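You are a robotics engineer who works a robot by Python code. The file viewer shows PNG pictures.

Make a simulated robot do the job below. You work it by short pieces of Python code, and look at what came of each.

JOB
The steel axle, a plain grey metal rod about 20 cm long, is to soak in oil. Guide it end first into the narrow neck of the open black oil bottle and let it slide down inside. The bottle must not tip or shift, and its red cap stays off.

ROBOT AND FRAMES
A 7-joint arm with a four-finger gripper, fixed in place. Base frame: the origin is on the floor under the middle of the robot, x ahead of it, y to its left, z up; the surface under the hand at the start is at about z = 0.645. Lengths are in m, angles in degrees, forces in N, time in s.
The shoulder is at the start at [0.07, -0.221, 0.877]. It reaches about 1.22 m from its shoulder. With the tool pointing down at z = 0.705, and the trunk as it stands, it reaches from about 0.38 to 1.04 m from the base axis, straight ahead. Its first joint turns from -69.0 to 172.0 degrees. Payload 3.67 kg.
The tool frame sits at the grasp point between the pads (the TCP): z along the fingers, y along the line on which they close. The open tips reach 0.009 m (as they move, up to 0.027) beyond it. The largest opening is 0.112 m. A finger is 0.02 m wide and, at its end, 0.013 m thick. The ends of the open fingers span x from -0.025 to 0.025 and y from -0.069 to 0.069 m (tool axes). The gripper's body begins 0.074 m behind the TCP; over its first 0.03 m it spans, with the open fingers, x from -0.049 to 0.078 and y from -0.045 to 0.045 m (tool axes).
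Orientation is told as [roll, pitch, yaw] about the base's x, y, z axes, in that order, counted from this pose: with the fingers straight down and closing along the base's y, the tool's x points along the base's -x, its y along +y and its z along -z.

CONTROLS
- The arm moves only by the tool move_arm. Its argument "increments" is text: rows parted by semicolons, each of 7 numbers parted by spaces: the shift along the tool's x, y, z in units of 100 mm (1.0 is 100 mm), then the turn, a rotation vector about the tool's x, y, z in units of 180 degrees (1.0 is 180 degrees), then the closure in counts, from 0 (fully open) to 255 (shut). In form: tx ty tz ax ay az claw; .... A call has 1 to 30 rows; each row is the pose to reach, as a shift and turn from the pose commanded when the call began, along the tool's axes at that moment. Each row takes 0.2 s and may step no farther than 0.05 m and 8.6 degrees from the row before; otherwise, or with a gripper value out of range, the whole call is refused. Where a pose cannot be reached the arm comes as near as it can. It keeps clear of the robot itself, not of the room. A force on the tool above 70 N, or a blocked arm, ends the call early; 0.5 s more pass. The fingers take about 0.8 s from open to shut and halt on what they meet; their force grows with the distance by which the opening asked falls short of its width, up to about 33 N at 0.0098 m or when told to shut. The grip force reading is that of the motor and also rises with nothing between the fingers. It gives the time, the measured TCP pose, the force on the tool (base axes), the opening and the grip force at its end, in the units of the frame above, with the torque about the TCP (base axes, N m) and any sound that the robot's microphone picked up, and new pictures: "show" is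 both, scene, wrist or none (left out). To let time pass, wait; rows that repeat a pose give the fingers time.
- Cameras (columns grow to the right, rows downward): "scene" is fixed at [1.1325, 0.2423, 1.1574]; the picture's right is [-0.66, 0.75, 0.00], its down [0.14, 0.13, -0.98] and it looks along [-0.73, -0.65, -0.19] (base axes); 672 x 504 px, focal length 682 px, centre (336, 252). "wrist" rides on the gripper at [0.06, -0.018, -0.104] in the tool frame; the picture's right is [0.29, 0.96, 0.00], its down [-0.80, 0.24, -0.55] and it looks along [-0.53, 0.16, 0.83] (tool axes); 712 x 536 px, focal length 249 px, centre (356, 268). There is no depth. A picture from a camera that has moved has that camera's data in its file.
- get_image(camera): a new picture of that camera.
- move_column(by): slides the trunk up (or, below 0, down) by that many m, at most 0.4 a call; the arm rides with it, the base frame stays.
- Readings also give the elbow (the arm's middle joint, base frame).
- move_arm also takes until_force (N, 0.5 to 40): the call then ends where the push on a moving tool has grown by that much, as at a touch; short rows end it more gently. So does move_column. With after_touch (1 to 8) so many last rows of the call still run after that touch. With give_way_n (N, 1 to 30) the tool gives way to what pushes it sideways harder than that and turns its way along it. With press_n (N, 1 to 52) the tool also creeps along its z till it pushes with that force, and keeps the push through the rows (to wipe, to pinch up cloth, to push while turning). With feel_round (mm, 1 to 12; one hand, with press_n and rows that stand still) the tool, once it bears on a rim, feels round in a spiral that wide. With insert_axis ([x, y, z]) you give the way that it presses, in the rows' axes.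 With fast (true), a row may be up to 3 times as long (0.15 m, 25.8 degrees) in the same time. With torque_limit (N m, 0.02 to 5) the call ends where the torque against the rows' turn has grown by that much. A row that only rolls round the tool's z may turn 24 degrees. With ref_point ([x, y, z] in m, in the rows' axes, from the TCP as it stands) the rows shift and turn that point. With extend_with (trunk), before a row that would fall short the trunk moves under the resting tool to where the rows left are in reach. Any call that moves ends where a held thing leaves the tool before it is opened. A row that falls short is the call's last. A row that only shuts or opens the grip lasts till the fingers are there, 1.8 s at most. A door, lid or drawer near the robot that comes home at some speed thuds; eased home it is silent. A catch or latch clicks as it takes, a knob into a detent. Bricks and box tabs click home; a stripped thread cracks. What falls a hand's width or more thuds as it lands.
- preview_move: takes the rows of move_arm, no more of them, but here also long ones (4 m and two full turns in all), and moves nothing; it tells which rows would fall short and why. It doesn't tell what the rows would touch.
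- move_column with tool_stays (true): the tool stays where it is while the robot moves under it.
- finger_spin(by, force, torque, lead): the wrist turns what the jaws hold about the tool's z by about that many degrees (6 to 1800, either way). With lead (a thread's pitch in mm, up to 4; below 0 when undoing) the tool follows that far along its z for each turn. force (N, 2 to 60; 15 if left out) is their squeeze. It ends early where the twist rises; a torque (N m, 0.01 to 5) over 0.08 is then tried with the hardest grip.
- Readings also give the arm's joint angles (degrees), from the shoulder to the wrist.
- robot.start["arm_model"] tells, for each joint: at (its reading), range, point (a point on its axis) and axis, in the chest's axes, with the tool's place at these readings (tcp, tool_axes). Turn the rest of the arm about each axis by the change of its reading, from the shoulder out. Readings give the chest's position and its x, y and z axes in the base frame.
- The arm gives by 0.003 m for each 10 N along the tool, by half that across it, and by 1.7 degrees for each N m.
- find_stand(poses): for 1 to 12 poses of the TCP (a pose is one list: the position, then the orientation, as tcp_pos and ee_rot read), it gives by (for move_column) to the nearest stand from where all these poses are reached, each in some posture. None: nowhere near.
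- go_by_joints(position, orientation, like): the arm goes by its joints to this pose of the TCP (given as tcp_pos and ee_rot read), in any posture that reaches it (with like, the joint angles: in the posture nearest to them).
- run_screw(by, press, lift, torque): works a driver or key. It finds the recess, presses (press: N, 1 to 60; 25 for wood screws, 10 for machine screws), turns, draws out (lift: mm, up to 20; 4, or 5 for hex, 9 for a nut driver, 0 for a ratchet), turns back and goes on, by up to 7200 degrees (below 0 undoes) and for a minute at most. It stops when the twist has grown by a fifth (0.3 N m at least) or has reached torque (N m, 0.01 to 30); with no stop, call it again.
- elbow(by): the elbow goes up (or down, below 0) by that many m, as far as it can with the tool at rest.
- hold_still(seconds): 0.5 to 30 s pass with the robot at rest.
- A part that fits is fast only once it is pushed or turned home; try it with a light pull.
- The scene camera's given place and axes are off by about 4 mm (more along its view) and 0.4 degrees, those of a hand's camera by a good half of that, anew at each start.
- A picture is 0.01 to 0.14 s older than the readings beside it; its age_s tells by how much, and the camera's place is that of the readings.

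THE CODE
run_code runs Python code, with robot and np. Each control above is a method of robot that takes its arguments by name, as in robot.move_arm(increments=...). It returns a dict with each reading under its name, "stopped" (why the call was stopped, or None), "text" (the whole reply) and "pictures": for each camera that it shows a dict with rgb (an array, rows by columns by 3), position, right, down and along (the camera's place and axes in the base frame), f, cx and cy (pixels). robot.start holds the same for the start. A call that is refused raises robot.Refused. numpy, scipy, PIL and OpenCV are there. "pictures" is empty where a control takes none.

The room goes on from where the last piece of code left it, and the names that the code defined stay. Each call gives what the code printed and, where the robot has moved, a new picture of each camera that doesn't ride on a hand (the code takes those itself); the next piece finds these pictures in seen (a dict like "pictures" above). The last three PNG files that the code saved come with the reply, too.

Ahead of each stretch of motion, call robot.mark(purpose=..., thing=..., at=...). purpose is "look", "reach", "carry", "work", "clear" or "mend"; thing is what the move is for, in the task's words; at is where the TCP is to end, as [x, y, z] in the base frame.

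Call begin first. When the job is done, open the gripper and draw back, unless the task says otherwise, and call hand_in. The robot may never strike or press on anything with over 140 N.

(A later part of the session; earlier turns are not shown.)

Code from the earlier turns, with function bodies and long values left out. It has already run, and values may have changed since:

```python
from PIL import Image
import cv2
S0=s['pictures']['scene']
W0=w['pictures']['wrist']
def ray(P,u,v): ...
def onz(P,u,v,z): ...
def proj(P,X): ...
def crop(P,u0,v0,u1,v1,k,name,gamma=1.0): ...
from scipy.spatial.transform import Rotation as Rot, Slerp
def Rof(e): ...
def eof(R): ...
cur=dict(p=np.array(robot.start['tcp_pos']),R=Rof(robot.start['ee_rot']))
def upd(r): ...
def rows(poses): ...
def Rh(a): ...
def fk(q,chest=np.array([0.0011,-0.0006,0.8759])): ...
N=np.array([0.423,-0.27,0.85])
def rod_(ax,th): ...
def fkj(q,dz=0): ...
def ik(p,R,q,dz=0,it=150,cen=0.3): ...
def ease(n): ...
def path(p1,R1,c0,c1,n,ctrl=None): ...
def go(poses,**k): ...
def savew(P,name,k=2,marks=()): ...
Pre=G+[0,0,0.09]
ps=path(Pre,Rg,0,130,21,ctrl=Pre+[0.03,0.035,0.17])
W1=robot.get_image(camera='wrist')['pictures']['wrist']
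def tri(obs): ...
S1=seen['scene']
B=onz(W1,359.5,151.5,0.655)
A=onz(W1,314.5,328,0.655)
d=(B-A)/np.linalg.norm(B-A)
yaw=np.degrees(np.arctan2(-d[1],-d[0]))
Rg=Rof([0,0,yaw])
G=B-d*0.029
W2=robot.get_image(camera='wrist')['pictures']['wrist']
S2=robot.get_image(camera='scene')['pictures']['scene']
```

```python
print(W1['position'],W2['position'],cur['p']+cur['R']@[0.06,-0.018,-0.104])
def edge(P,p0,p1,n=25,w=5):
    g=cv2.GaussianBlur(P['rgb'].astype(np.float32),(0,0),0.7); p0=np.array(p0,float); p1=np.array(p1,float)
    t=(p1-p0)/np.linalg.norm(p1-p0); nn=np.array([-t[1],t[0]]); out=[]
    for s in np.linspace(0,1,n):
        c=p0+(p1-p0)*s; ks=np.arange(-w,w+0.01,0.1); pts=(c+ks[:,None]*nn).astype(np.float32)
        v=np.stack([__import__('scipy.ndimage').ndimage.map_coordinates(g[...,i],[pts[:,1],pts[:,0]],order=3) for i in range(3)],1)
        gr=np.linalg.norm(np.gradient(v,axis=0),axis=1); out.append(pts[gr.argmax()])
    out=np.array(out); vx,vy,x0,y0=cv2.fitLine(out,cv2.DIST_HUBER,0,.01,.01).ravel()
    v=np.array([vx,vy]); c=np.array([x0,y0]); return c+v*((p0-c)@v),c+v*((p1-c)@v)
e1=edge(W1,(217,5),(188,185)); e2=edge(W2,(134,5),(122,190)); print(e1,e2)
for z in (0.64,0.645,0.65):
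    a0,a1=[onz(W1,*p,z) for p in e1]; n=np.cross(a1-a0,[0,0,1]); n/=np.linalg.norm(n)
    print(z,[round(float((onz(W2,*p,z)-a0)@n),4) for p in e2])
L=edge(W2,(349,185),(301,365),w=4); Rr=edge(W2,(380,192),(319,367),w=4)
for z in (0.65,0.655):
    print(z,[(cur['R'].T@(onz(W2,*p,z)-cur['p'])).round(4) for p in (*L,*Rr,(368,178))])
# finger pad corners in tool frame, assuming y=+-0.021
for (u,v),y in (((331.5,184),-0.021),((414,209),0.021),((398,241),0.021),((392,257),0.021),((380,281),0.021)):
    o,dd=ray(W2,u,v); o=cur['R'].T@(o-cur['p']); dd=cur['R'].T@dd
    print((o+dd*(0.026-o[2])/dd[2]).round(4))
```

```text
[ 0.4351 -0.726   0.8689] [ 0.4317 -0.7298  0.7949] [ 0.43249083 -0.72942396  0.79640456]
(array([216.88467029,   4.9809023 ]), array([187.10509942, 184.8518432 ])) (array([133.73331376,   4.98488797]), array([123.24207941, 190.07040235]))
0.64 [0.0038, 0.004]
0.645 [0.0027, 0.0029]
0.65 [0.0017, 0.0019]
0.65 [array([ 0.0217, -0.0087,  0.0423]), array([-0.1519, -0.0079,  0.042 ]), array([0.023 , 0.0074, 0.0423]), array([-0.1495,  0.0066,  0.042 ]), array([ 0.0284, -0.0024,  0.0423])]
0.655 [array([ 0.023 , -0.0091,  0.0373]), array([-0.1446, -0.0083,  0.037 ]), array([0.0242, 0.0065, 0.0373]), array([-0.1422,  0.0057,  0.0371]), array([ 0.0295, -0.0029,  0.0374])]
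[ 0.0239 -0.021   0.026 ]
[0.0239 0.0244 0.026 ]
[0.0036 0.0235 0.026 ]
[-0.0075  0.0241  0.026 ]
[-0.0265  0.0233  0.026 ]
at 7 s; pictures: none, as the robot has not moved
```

```python
p1=cur['p']+cur['R']@[0,-0.002,0]+[0,0,-0.015]
r=go([(cur['p']+(p1-cur['p'])*s,cur['R'],160) for s in (1/3,2/3,1)],until_force=3)
if r['stopped']:
    r=go([(cur['p']+[0,0,0.002],cur['R'],160),(cur['p']+[0,0,0.002],cur['R'],255)])
else:
    r=go([(cur['p'],cur['R'],255)])
W3=robot.get_image(camera='wrist')['pictures']['wrist']
savew(W3,'w3.png')
S3=robot.get_image(camera='scene')['pictures']['scene']; crop(S3,40,340,200,440,7,'b.png',0.7)
```

```text
time: 8.3
tcp_pos: [0.4913, -0.7434, 0.6748]
ee_rot: [0.0, 0.1, -27.8]
wrist_force: [-0.6, 0.4, 0.2]
moment: [-0.01, -0.01, -0.02]
grip_width: 0.0421
grip_force: 0.0
joint angles: [151.4, 27.3, -45.2, 104.6, 5.1, -36.9, -27.6]
elbow: [0.306, -0.4805, 1.2606]
joints allow a turn about the tool's z of: [250.0, -180.0]
trunk travel left (down, up): [-0.325, 0.515]
chest position: [0.001, -0.0009, 0.876]
chest axes: [[1.0, 0.0, -0.0002], [0.0, 1.0, 0.0007], [0.0002, -0.0007, 1.0]]
time: 9.1
tcp_pos: [0.4909, -0.7432, 0.6749]
ee_rot: [0.1, 0.0, -27.9]
wrist_force: [0.2, -1.3, -0.1]
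mean force: [0.21, -0.23, 0.28]
moment: [-0.02, -0.06, -0.12]
grip_width: 0.0177
grip_force: 32.5
joint angles: [151.5, 27.3, -45.2, 104.6, 5.2, -36.9, -27.5]
elbow: [0.3055, -0.4828, 1.2605]
joints allow a turn about the tool's z of: [250.0, -180.0]
trunk travel left (down, up): [-0.325, 0.515]
chest position: [0.0011, -0.0009, 0.876]
chest axes: [[1.0, 0.0, -0.0002], [0.0, 1.0, 0.0007], [0.0002, -0.0007, 1.0]]
at 9 s; pictures: scene, w3.png, b.png
```

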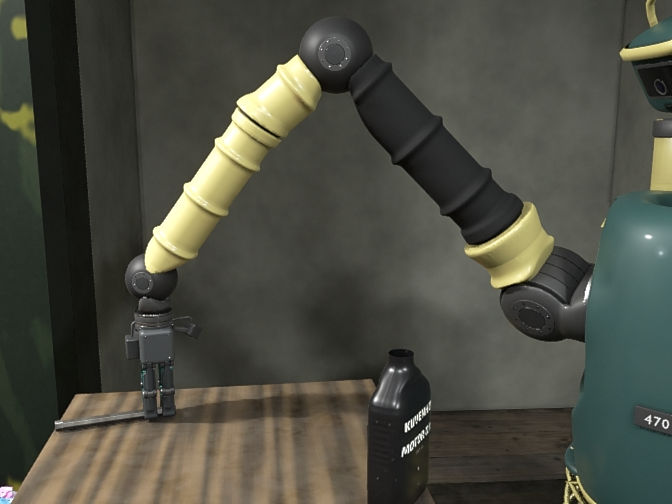

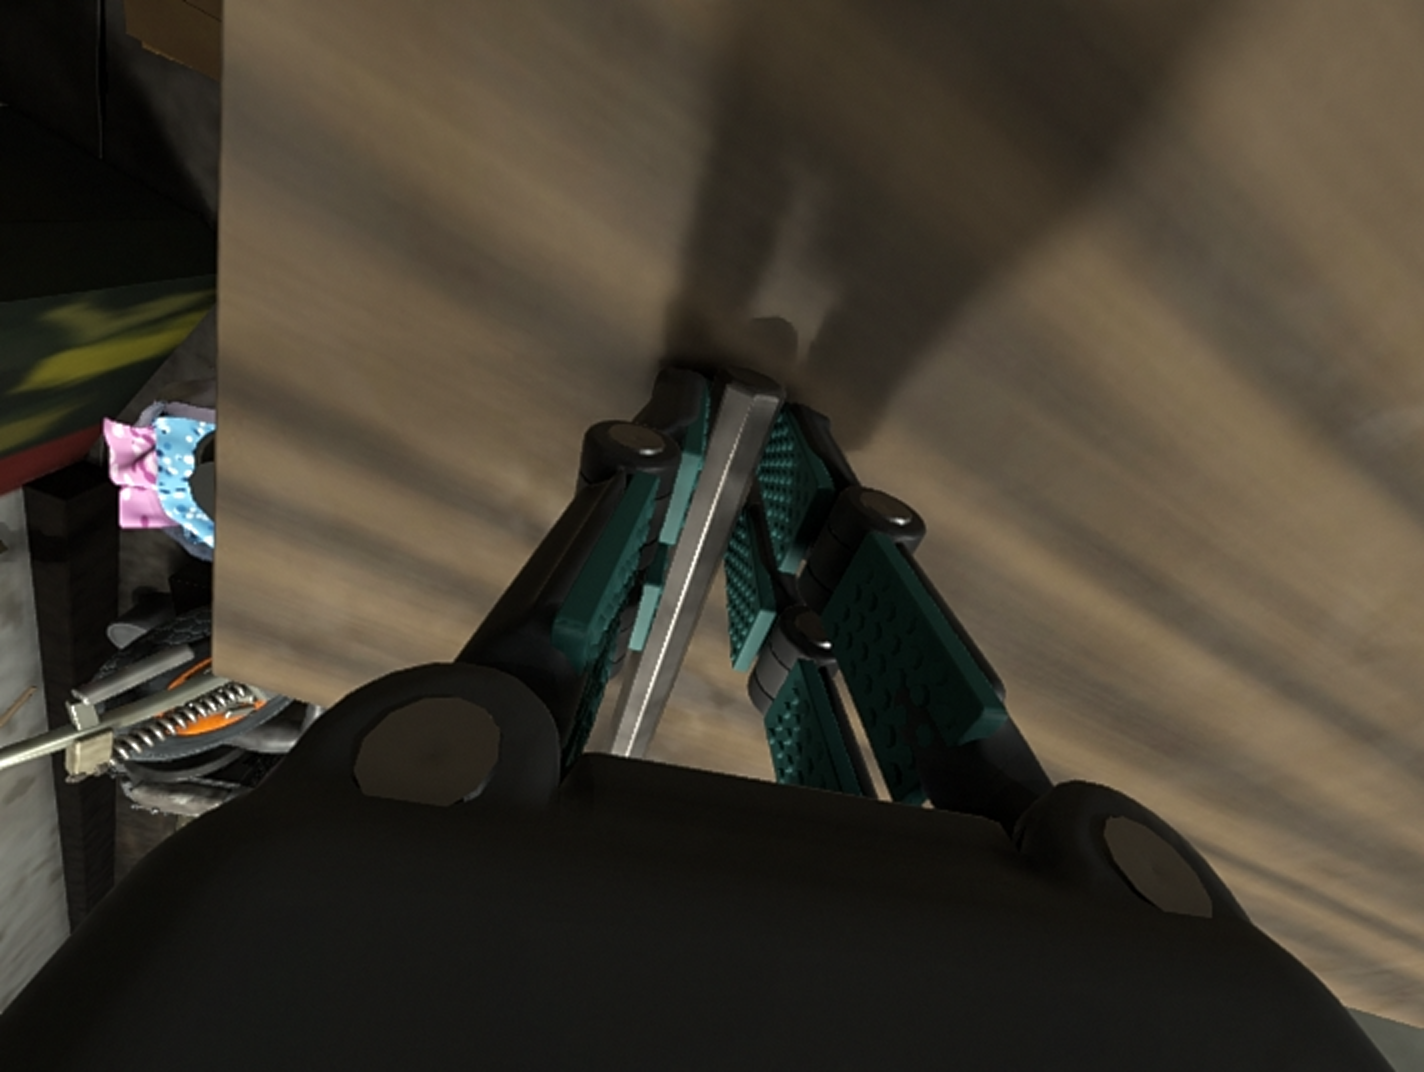

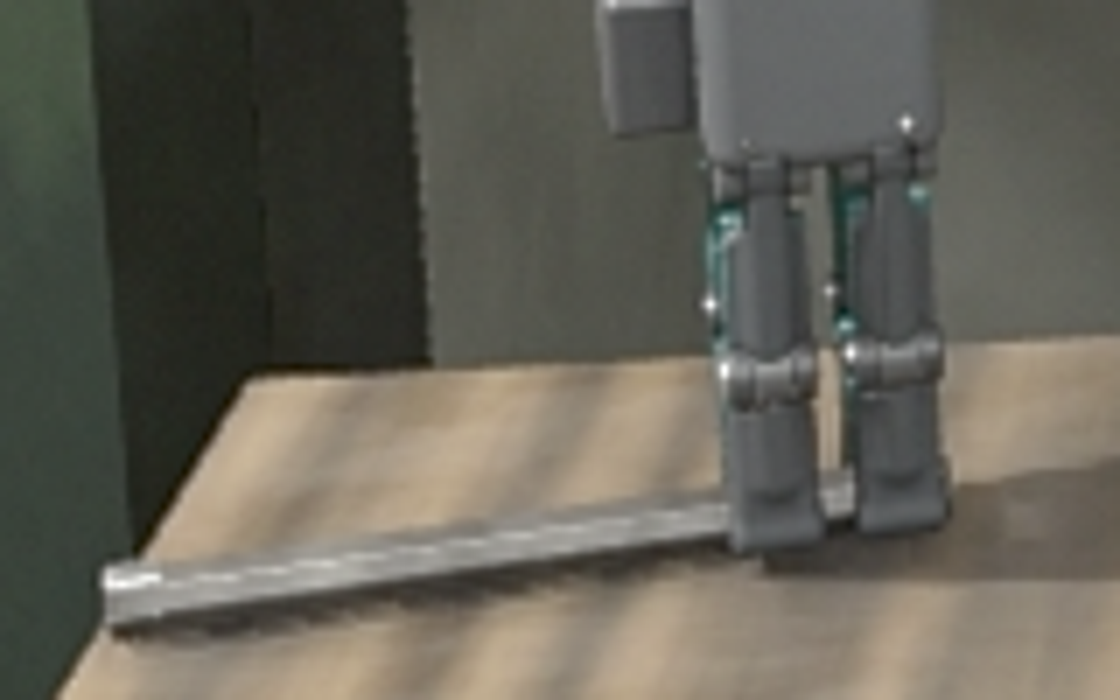

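```python
def avg(cam,n=6):
    Ps=[robot.get_image(camera=cam)['pictures'][cam] for _ in range(n)]
    P=dict(Ps[-1]); P['rgb']=np.mean([p['rgb'] for p in Ps],0).round().astype(np.uint8); return P
W3=avg('wrist',3); S3=avg('scene',3)
crop(W3,310,150,450,345,7,'a.png',0.55); crop(W2,300,140,450,345,6,'c.png',0.55)
im=np.vstack([P['rgb'][395:428,125:190] for P in (S0,S2,S3)])
Image.fromarray((255*(im/255)**0.7).astype(np.uint8)).resize((65*12,99*12),Image.BICUBIC).save('b.png')
```

```text
at 9 s; pictures: a.png, c.png, b.png
```

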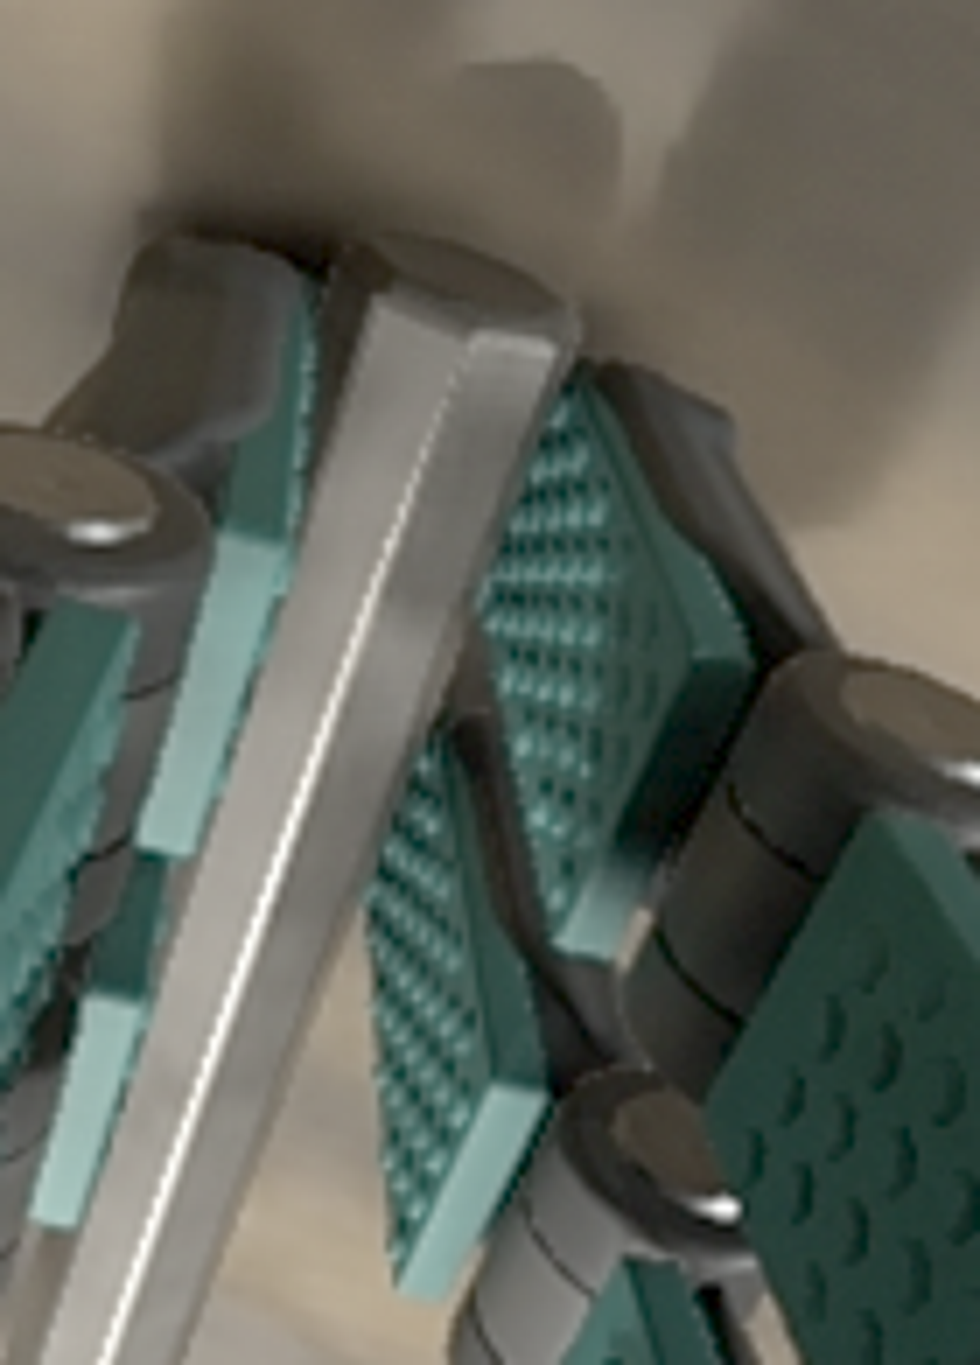

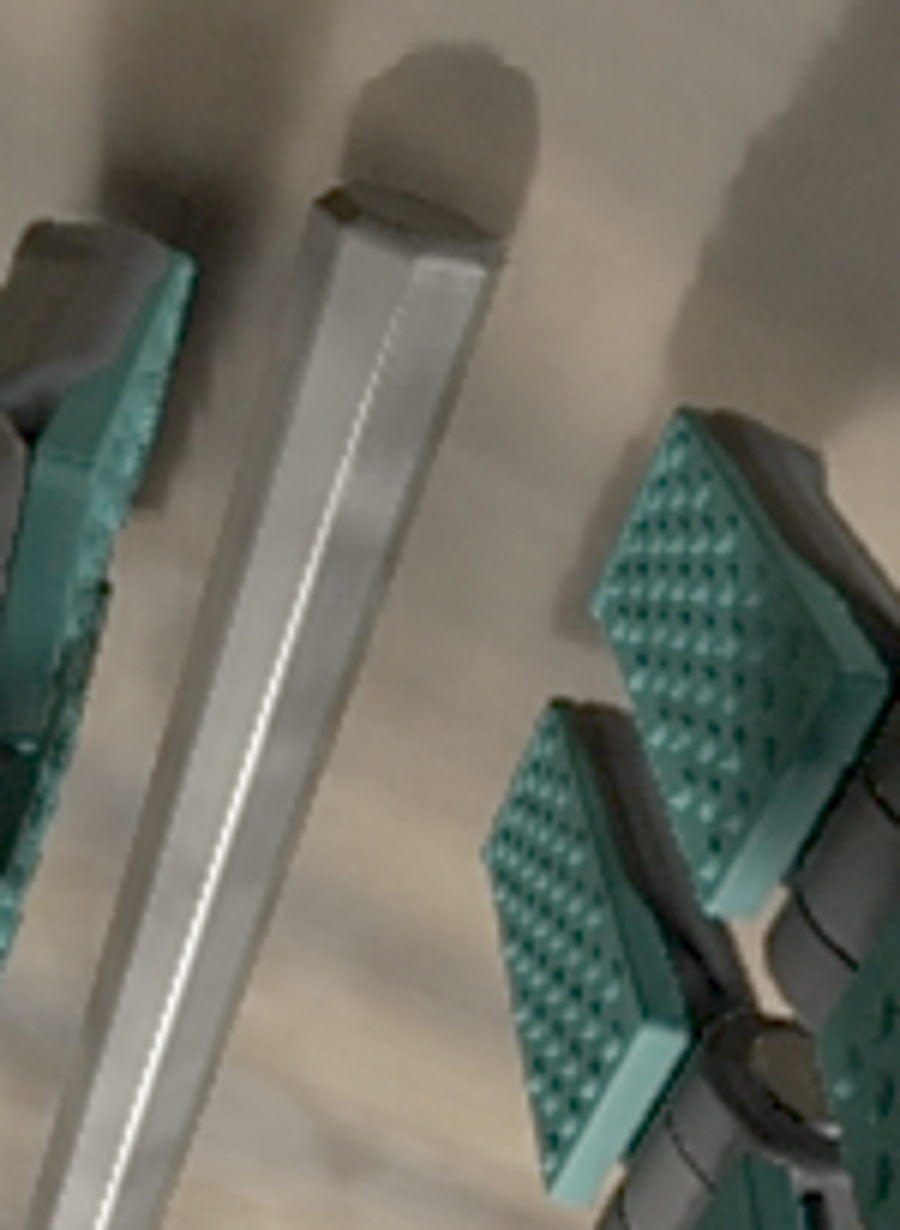

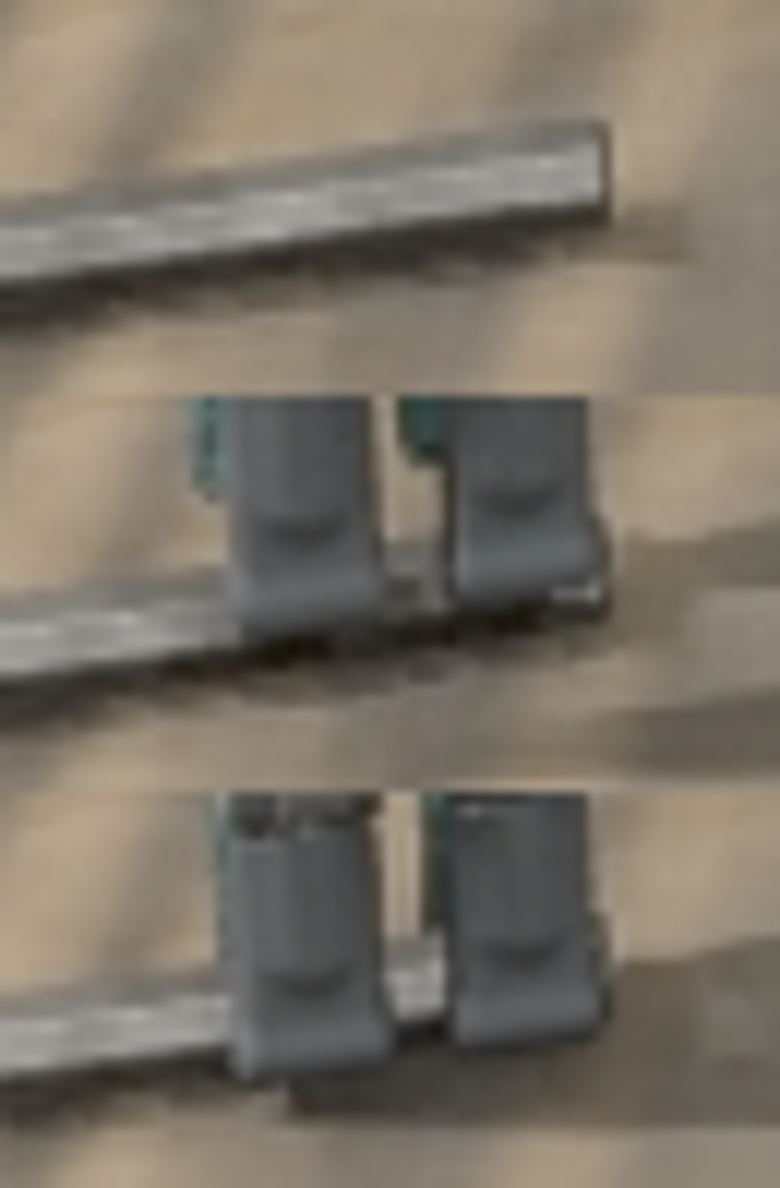

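```python
CT=np.array([0.06,-0.018,-0.104])
Ms=[Rof(e).T@np.c_[P['right'],P['down'],P['along']] for P,e in ((W0,[0,-0.1,0]),(W1,[0,0.2,-29.1]),(W2,[0,0.1,-27.8]),(W3,[0.1,0,-27.9]))]
MT=np.mean(Ms,0); print(MT.round(4))
WT=dict(position=CT,right=MT[:,0],down=MT[:,1],along=MT[:,2],f=249.,cx=355.5,cy=267.5)
def onp(P,u,v,ax,val):
    o,d_=ray(P,u,v); return (o+d_*(val-o[ax])/d_[ax]).round(4)
c3=lambda x,y:(310+x/7-0.5,150+y/7-0.5); c2=lambda x,y:(300+x/6-0.5,140+y/6-0.5)
print('W3 pads x=.024',[onp(WT,*c3(*p),0,0.024) for p in ((312,283),(287,545),(583,365),(693,660))])
print('W3 pads x=-.025',[onp(WT,*c3(*p),0,-0.025) for p in ((75,1228),(363,900),(398,1292))])
print('W2 pads x=.024',[onp(WT,*c2(*p),0,0.024) for p in ((195,258),(92,460),(680,408),(838,672))])
print('W2 pads x=-.025',[onp(WT,*c2(*p),0,-0.025) for p in ((483,855),(550,1200))])
for z in (0.015,0.02,0.025,0.03):
    print(z,'W3 end',[onp(WT,*c3(*p),2,z) for p in ((330,262),(580,325))],'W2',[onp(WT,*c2(*p),2,z+0.0175) for p in ((312,203),(502,258))])
```

```text
[[ 2.885e-01 -7.975e-01 -5.299e-01]
 [ 9.574e-01  2.404e-01  1.596e-01]
 [ 1.000e-04 -5.534e-01  8.330e-01]]
W3 pads x=.024 [array([ 0.024 , -0.0079,  0.0239]), array([ 0.024 , -0.009 , -0.0224]), array([0.024 , 0.0133, 0.0239]), array([ 0.024 ,  0.0132, -0.0228])]
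W3 pads x=-.025 [array([-0.025 , -0.0091, -0.0246]), array([-0.025 ,  0.0114,  0.0195]), array([-0.025 ,  0.0129, -0.0243])]
W2 pads x=.024 [array([ 0.024 , -0.0196,  0.0251]), array([ 0.024 , -0.022 , -0.0214]), array([0.024 , 0.0248, 0.0242]), array([ 0.024 ,  0.0259, -0.0221])]
W2 pads x=-.025 [array([-0.025 ,  0.0235,  0.0202]), array([-0.025 ,  0.0253, -0.0245])]
0.015 W3 end [array([ 0.0282, -0.0079,  0.015 ]), array([0.0291, 0.0099, 0.015 ])] W2 [array([ 0.0295, -0.011 ,  0.0325]), array([0.0299, 0.0066, 0.0325])]
0.02 W3 end [array([ 0.0269, -0.0074,  0.02  ]), array([0.0278, 0.011 , 0.02  ])] W2 [array([ 0.0284, -0.0108,  0.0375]), array([0.0288, 0.0075, 0.0375])]
0.025 W3 end [array([ 0.0255, -0.007 ,  0.025 ]), array([0.0265, 0.0122, 0.025 ])] W2 [array([ 0.0273, -0.0105,  0.0425]), array([0.0277, 0.0084, 0.0425])]
0.03 W3 end [array([ 0.0242, -0.0066,  0.03  ]), array([0.0252, 0.0134, 0.03  ])] W2 [array([ 0.0261, -0.0103,  0.0475]), array([0.0266, 0.0093, 0.0475])]
at 9 s; pictures: none, as the robot has not moved
```

```python
robot.mark(purpose='carry',thing='steel axle',at=[0.491,-0.743,0.995])
r=robot.move_column(by=0.32); upd(r); print(r['text'])
W4=avg('wrist',2); savew(W4,'w4.png')
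```

```text
time: 13.5
tcp_pos: [0.4905, -0.7435, 0.9945]
ee_rot: [0.3, 0.1, -27.7]
wrist_force: [0.2, 0.6, -3.8]
moment: [0.16, 0.28, 0.02]
grip_width: 0.0177
grip_force: 33.4
joint angles: [151.2, 27.0, -45.5, 104.6, 6.4, -37.2, -28.6]
elbow: [0.3094, -0.4832, 1.5774]
trunk travel left (down, up): [-0.645, 0.195]
chest position: [-0.001, -0.0011, 1.1956]
chest axes: [[1.0, 0.0, -0.0004], [0.0, 1.0, 0.0011], [0.0004, -0.0011, 1.0]]
at 13 s; pictures: scene, w4.png
```

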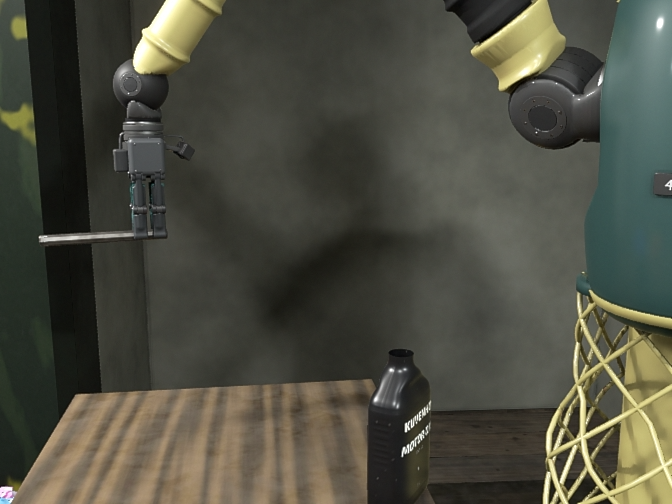

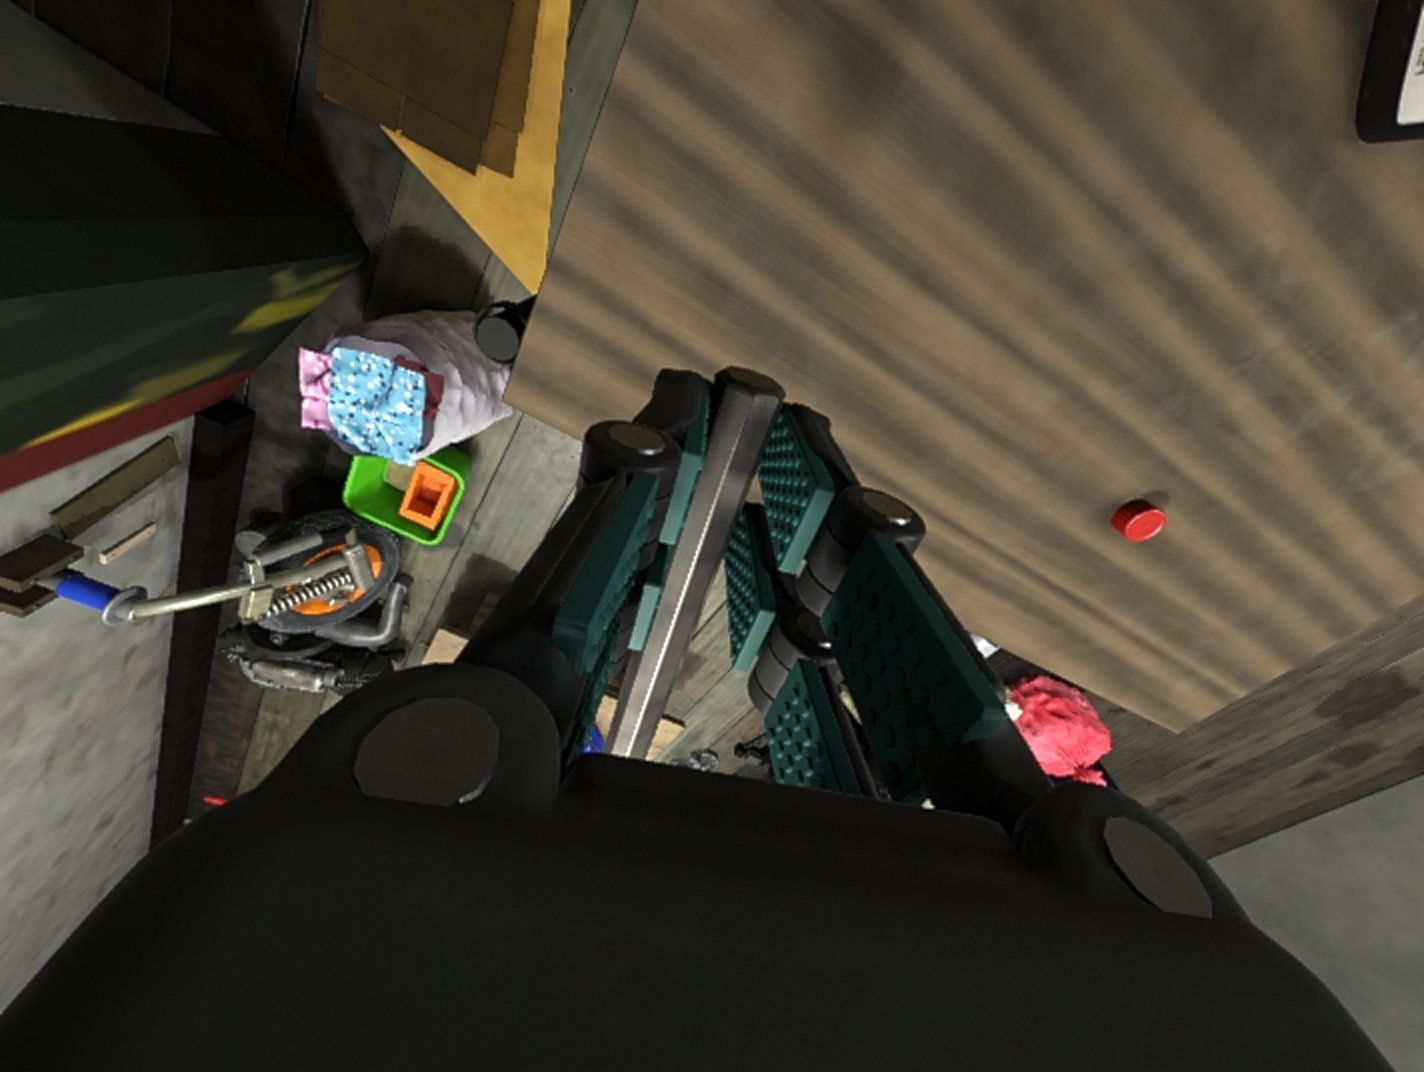

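```python
print(onz(W4,679,62,0.647),onz(W4,688,70,0.647),onz(W4,711,70,0.647))
for a in (105,120):
    zd=Rh(a)[:,2]; P1=N+[0,0,0.225]-zd*0.11
    ps=path(P1,Rh(a),255,255,22)
    print(a,P1,robot.preview_move(increments=rows(ps+[(N-zd*0.02+[0,0,0.2],Rh(a),255),(N-zd*0.02+[0,0,0.035],Rh(a),255),(N-zd*0.12+[0,0,0.08],Rh(a),255)]))['text'])
    q=np.array(r['joint angles'])
    for i,(p,R,c) in enumerate(ps):
        q,e,el=ik(p,R,q,0.32,it=14,cen=0.05)
        if i%4==1: print(i,q.round(),round(e,4),el.round(2),(p+R@[-0.18,0,0.021]).round(3))
```

```text
[ 0.47009997 -0.27354455  0.647     ] [ 0.48249226 -0.25627779  0.647     ] [ 0.48880126 -0.22383486  0.647     ]
105 [ 0.45147009 -0.37625184  1.075     ] every row is in reach
1 [150.  27. -46. 104.   8. -39. -29.] 0.0 [ 0.32 -0.48  1.58] [ 0.648 -0.821  0.969]
5 [147.  24. -45. 103.  12. -55. -24.] 0.0 [ 0.34 -0.45  1.57] [ 0.626 -0.771  0.942]
9 [144.  22. -42. 103.  17. -77. -15.] 0.0 [ 0.37 -0.44  1.56] [ 0.576 -0.666  0.903]
13 [141.  23. -38. 107.  25. -94.  -5.] 0.0 [ 0.39 -0.44  1.54] [ 0.512 -0.524  0.882]
17 [ 141.   26.  -32.  114.   33. -102.    5.] 0.0 [ 0.39 -0.47  1.53] [ 0.463 -0.403  0.888]
21 [ 142.   30.  -29.  117.   35. -102.   11.] 0.0 [ 0.37 -0.49  1.53] [ 0.446 -0.356  0.895]
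120 [ 0.478      -0.36526279  1.075     ] every row is in reach
1 [150.  26. -46. 104.   8. -39. -29.] 0.0 [ 0.32 -0.48  1.58] [ 0.648 -0.82   0.969]
5 [146.  22. -44. 103.  11. -54. -25.] 0.0 [ 0.35 -0.44  1.57] [ 0.632 -0.765  0.941]
9 [141.  19. -41. 102.  14. -77. -16.] 0.0 [ 0.39 -0.42  1.56] [ 0.591 -0.654  0.901]
13 [137.  19. -34. 104.  20. -97.  -6.] 0.0 [ 0.42 -0.41  1.53] [ 0.532 -0.512  0.881]
17 [ 136.   21.  -27.  109.   26. -107.    4.] 0.0 [ 0.43 -0.43  1.52] [ 0.485 -0.393  0.887]
21 [ 137.   26.  -22.  111.   28. -107.   11.] 0.0 [ 0.41 -0.46  1.51] [ 0.467 -0.347  0.895]
at 13 s; pictures: scene
```

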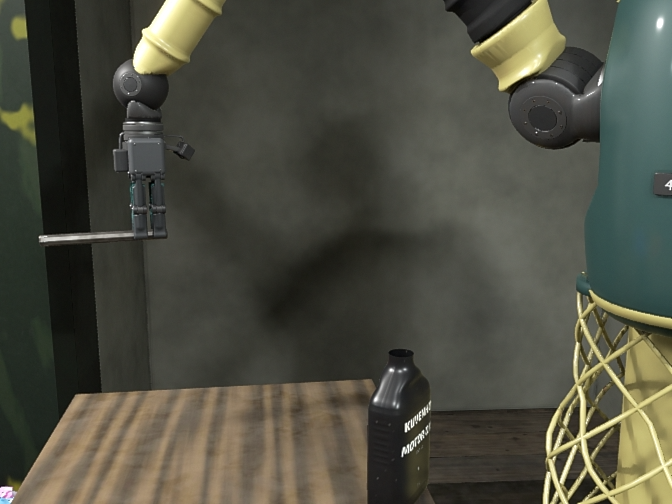

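```python
N=np.array([0.435,-0.261,0.855]); a=105; RH=Rh(a); zd=RH[:,2]
P1=N+[0,0,0.22]-zd*0.11
robot.mark(purpose='carry',thing='steel axle',at=[float(x) for x in P1])
r=go(path(P1,RH,255,255,21))
W5=avg('wrist',3); S5=avg('scene',3); savew(W5,'w5.png',marks=[N]); savew(S5,'s5.png',marks=[cur['p']+cur['R']@[x,0,0.021] for x in (0.028,-0.18)])
```

```text
time: 18.2
tcp_pos: [0.4628, -0.3669, 1.0749]
ee_rot: [1.7, 89.2, -73.0]
wrist_force: [0.6, 0.4, -3.5]
moment: [-0.1, -0.01, -0.01]
grip_width: 0.0177
grip_force: 33.2
joint angles: [142.0, 29.6, -27.2, 116.8, 36.0, -100.5, 12.7]
elbow: [0.3656, -0.4938, 1.5278]
joints allow a turn about the tool's z of: [170.0, -230.0]
trunk travel left (down, up): [-0.645, 0.195]
chest position: [-0.0002, -0.0012, 1.1964]
chest axes: [[1.0, 0.0, -0.0005], [0.0, 1.0, 0.001], [0.0005, -0.001, 1.0]]
at 18 s; pictures: scene, w5.png, s5.png
```

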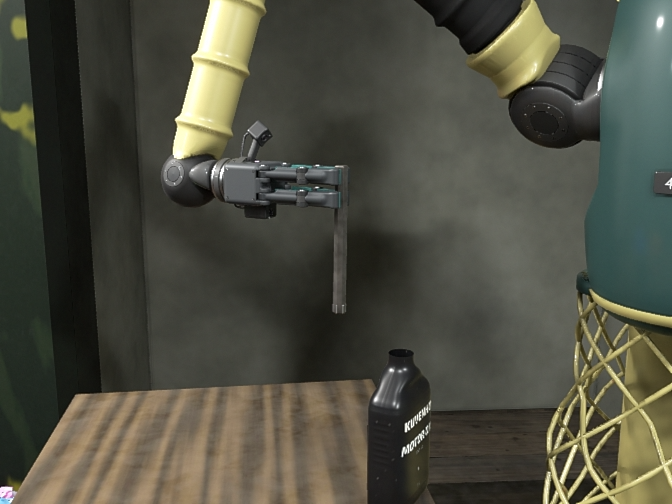

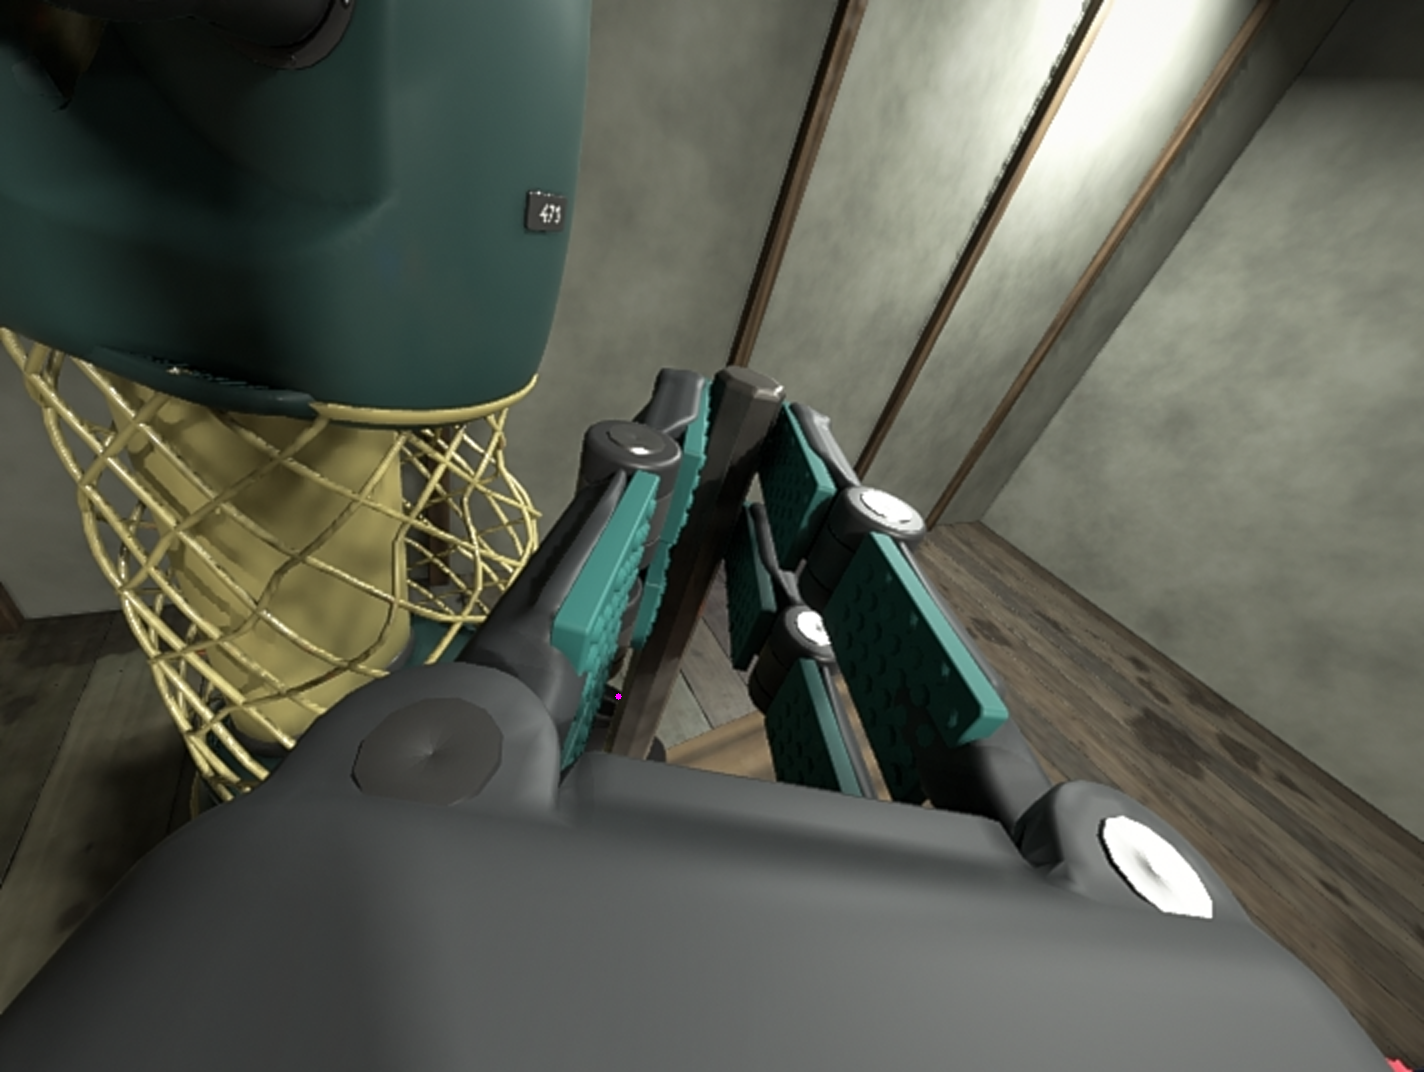

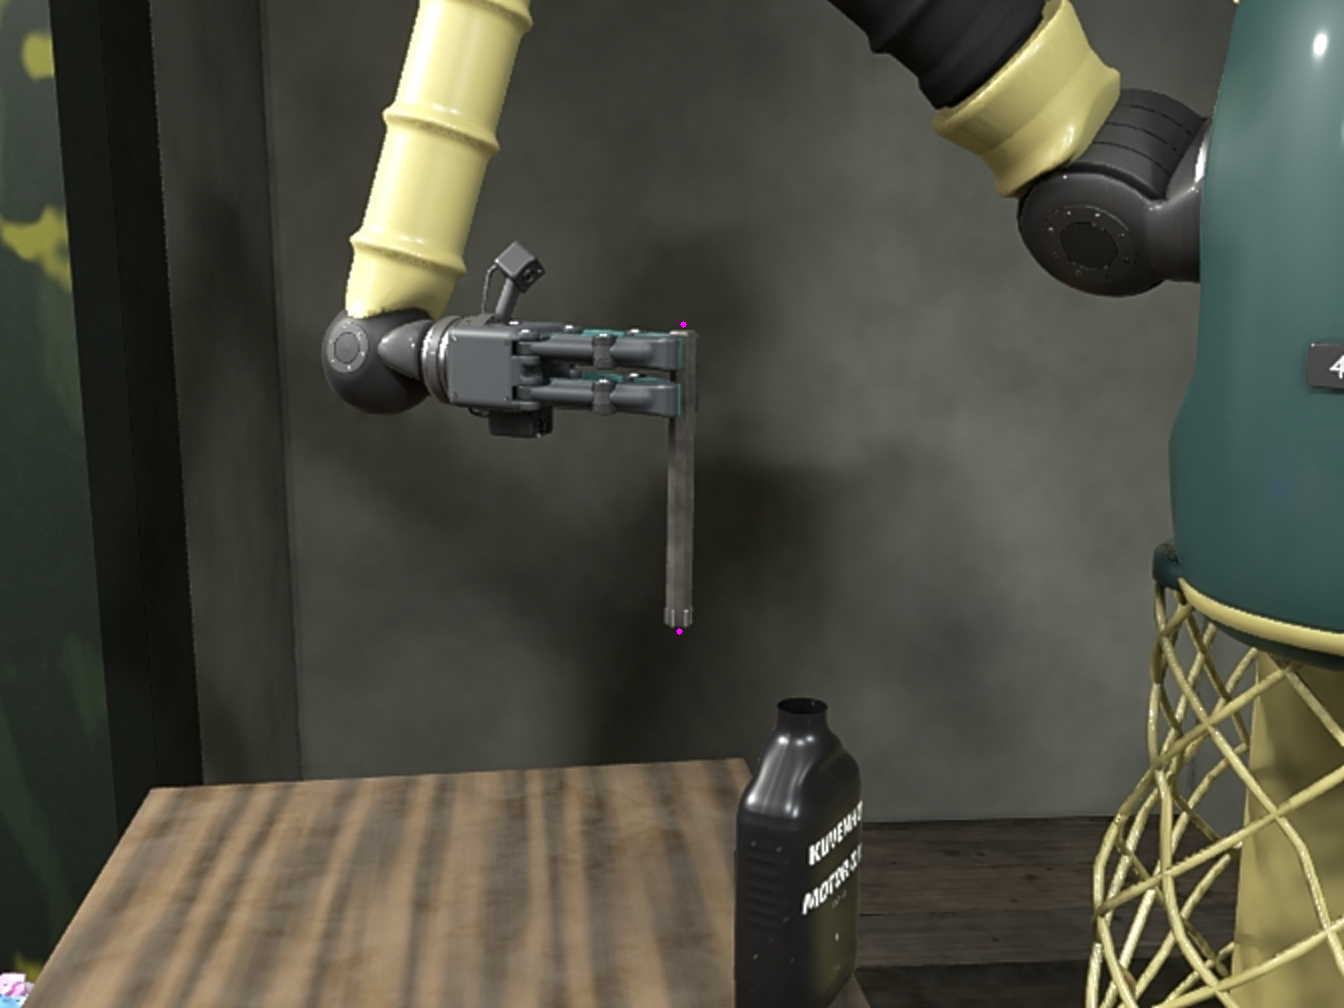

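```python
W5=avg('wrist',8); S5=avg('scene',8)
def crop2(P,u0,v0,u1,v1,k,name,gamma=1.0,gain=1.0,curves=()):
    a=np.clip(P['rgb'][v0:v1,u0:u1].astype(np.float32)/255*gain,0,1)**gamma
    im=np.clip(cv2.resize(a,None,fx=k,fy=k,interpolation=cv2.INTER_CUBIC)*255,0,255).astype(np.uint8).copy()
    for C in curves:
        for X in C:
            u,v=(proj(P,X)-[u0,v0])*k; cv2.circle(im,(int(round(u)),int(round(v))),1,(255,0,255),-1)
    Image.fromarray(im).save(name)
def circ(c,r,n=40): return [np.array(c)+r*np.array([np.cos(t),np.sin(t),0]) for t in np.arange(n)*2*np.pi/n]
crop2(W5,280,320,350,390,14,'a.png',0.6,1.8)
crop2(S5,380,340,424,375,24,'b.png',0.7,2.0)
crop2(S5,310,155,370,325,7,'c.png',0.7,1.5)
```

```text
at 18 s; pictures: a.png, b.png, c.png
```

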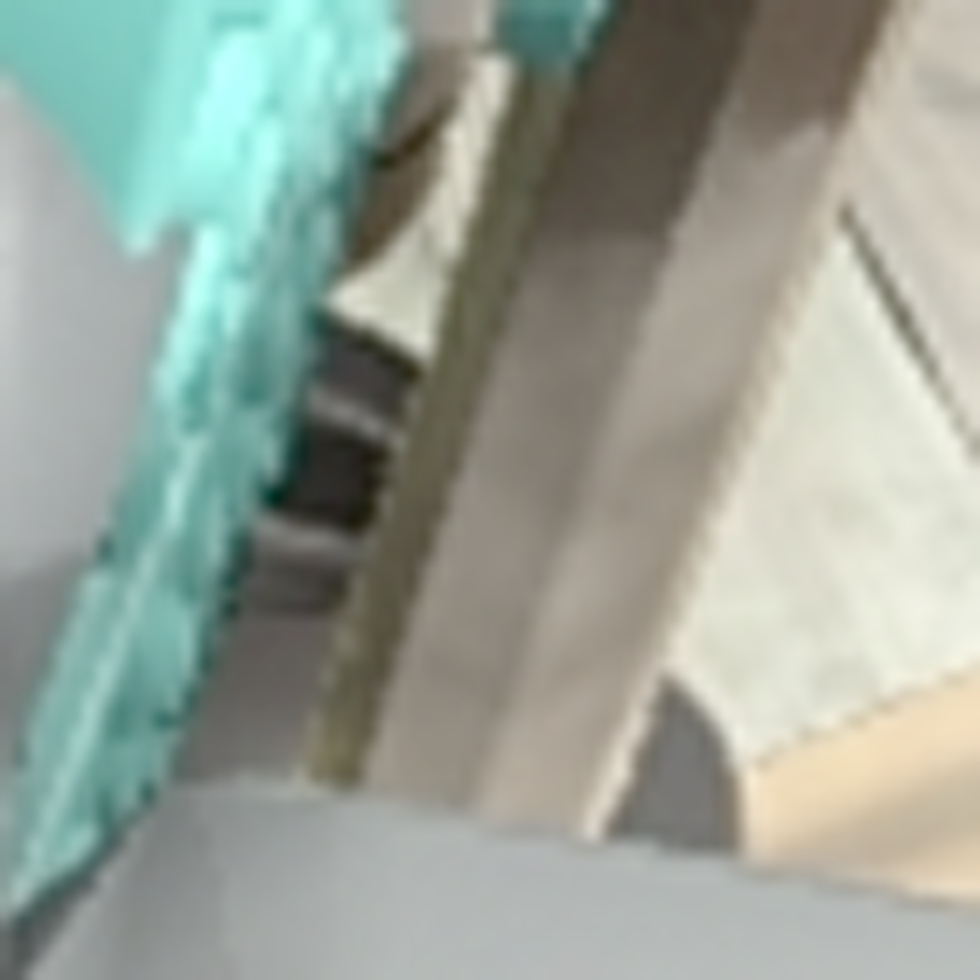

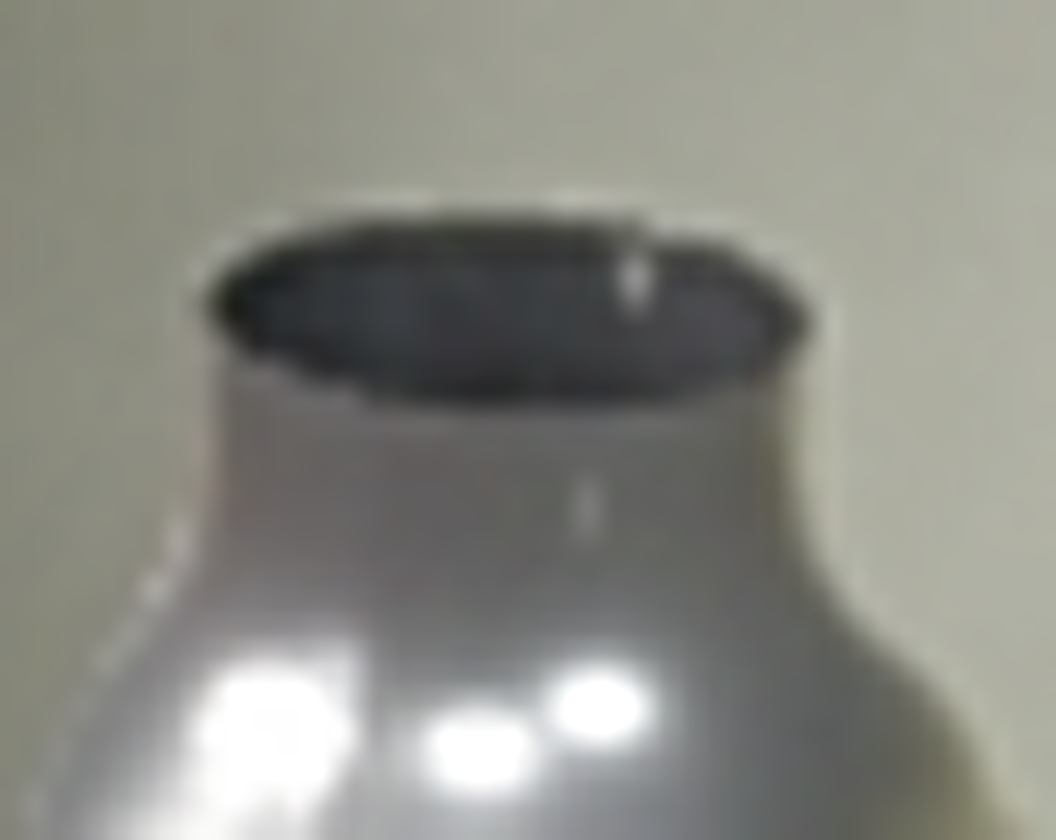

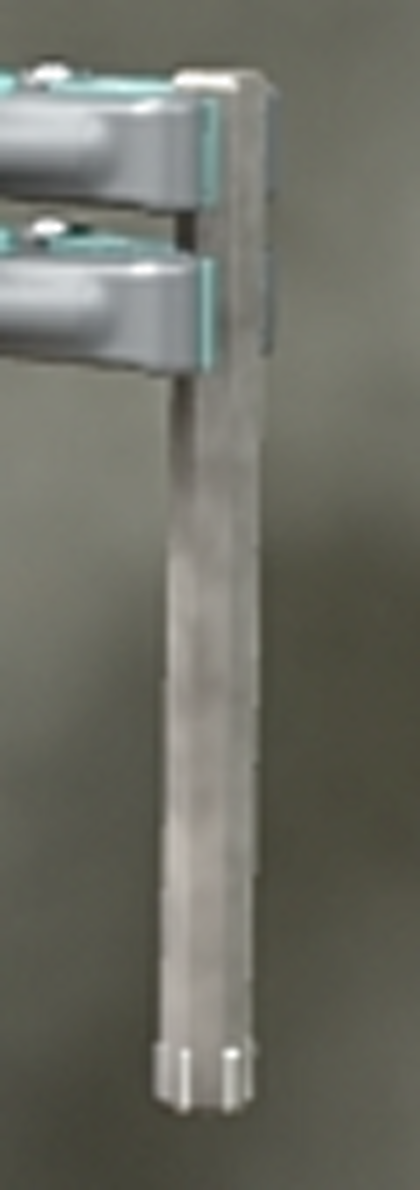

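```python
# pixel coordinates here are edge-based (centre at cx,cy)
print('rod top/bottom predicted',proj(S5,cur['p']+cur['R']@[0.027,0,0.021]),proj(S5,cur['p']+cur['R']@[-0.172,0,0.021]),' seen',(310+220/7,155+82/7),(310+205/7,155+1097/7))
off=np.array([310+220/7,155+82/7])-proj(S5,cur['p']+cur['R']@[0.027,0,0.021]); print('off',off)
nk=np.array([380+508/24,340+313/24])-off
P5=(cur['p'].copy(),cur['R'].copy())
for z in (0.85,0.855,0.86,0.865):
    X=onz(S5,*nk,z); rr=(598/24)/2/S5['f']*((X-S5['position'])@S5['along'])
    print(z,X.round(4),round(rr,4),proj(W5,X).round(1),(cur['R'].T@(X-cur['p'])).round(4))
crop2(W5,280,320,350,390,14,'a.png',0.6,1.8,curves=[circ(onz(S5,*nk,0.852),0.0158)])
```

```text
rod top/bottom predicted [341.47766596 162.49561869] [339.38976036 309.56899289]  seen (341.42857142857144, 166.71428571428572) (339.2857142857143, 311.7142857142857)
off [-0.04909453  4.21866702]
0.85 [ 0.4093 -0.2794  0.85  ] 0.017 [284.  352.8] [-0.2235 -0.0286  0.1016]
0.855 [ 0.4211 -0.2709  0.855 ] 0.0167 [296.  349.1] [-0.2184 -0.015   0.1066]
0.86 [ 0.4329 -0.2624  0.86  ] 0.0164 [307.7 345.5] [-0.2134 -0.0014  0.1116]
0.865 [ 0.4446 -0.254   0.865 ] 0.0161 [319.1 342. ] [-0.2083  0.0122  0.1166]
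at 18 s; pictures: a.png
```

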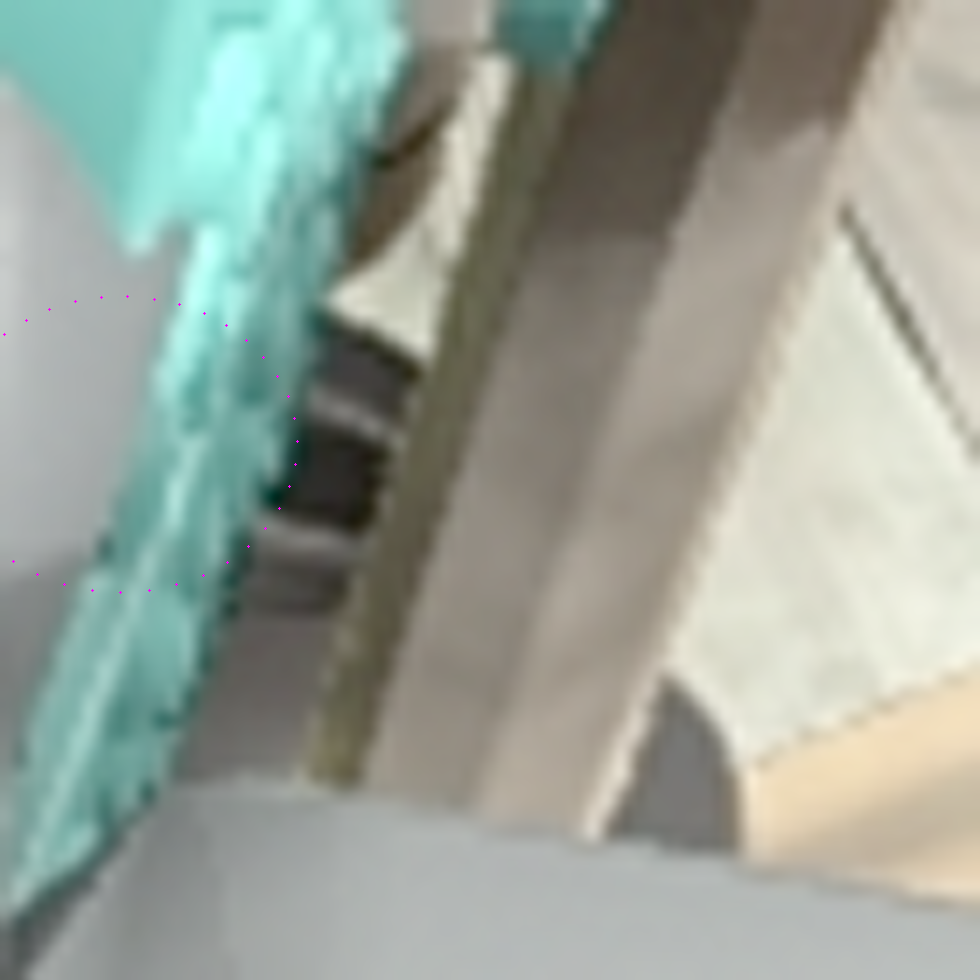

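```python
N=onz(S5,*nk,0.856)
P2=N-RH@np.array([-0.195,0.033,0.07]); print(P2,P2-cur['p'])
robot.mark(purpose='carry',thing='steel axle',at=[float(x) for x in P2])
r=go(path(P2,RH,255,255,6))
W6=avg('wrist',8); S6=avg('scene',8)
crop2(W6,295,325,385,395,12,'a.png',0.6,1.5,curves=[circ(N,0.0165)])
crop2(S6,340,300,440,385,10,'b.png',0.7,1.8)
print(W6['position'],cur['p']+cur['R']@CT)
```

```text
[ 0.40970654 -0.34539376  1.051     ] [-0.05309346  0.02150624 -0.0239    ]
time: 19.7
tcp_pos: [0.4087, -0.3458, 1.0512]
ee_rot: [-143.3, 89.4, 141.6]
wrist_force: [-0.7, 0.5, -3.5]
moment: [-0.1, -0.03, -0.01]
grip_width: 0.0177
grip_force: 32.3
joint angles: [141.6, 31.5, -28.5, 123.2, 33.7, -95.8, 8.2]
elbow: [0.3618, -0.5084, 1.5163]
joints allow a turn about the tool's z of: [190.0, -220.0]
trunk travel left (down, up): [-0.645, 0.195]
chest position: [-0.0004, -0.0009, 1.1964]
chest axes: [[1.0, 0.0, -0.0003], [0.0, 1.0, 0.0008], [0.0003, -0.0008, 1.0]]
[ 0.4197 -0.4508  1.1106] [ 0.41853632 -0.4513193   1.11043617]
at 20 s; pictures: scene, a.png, b.png
```

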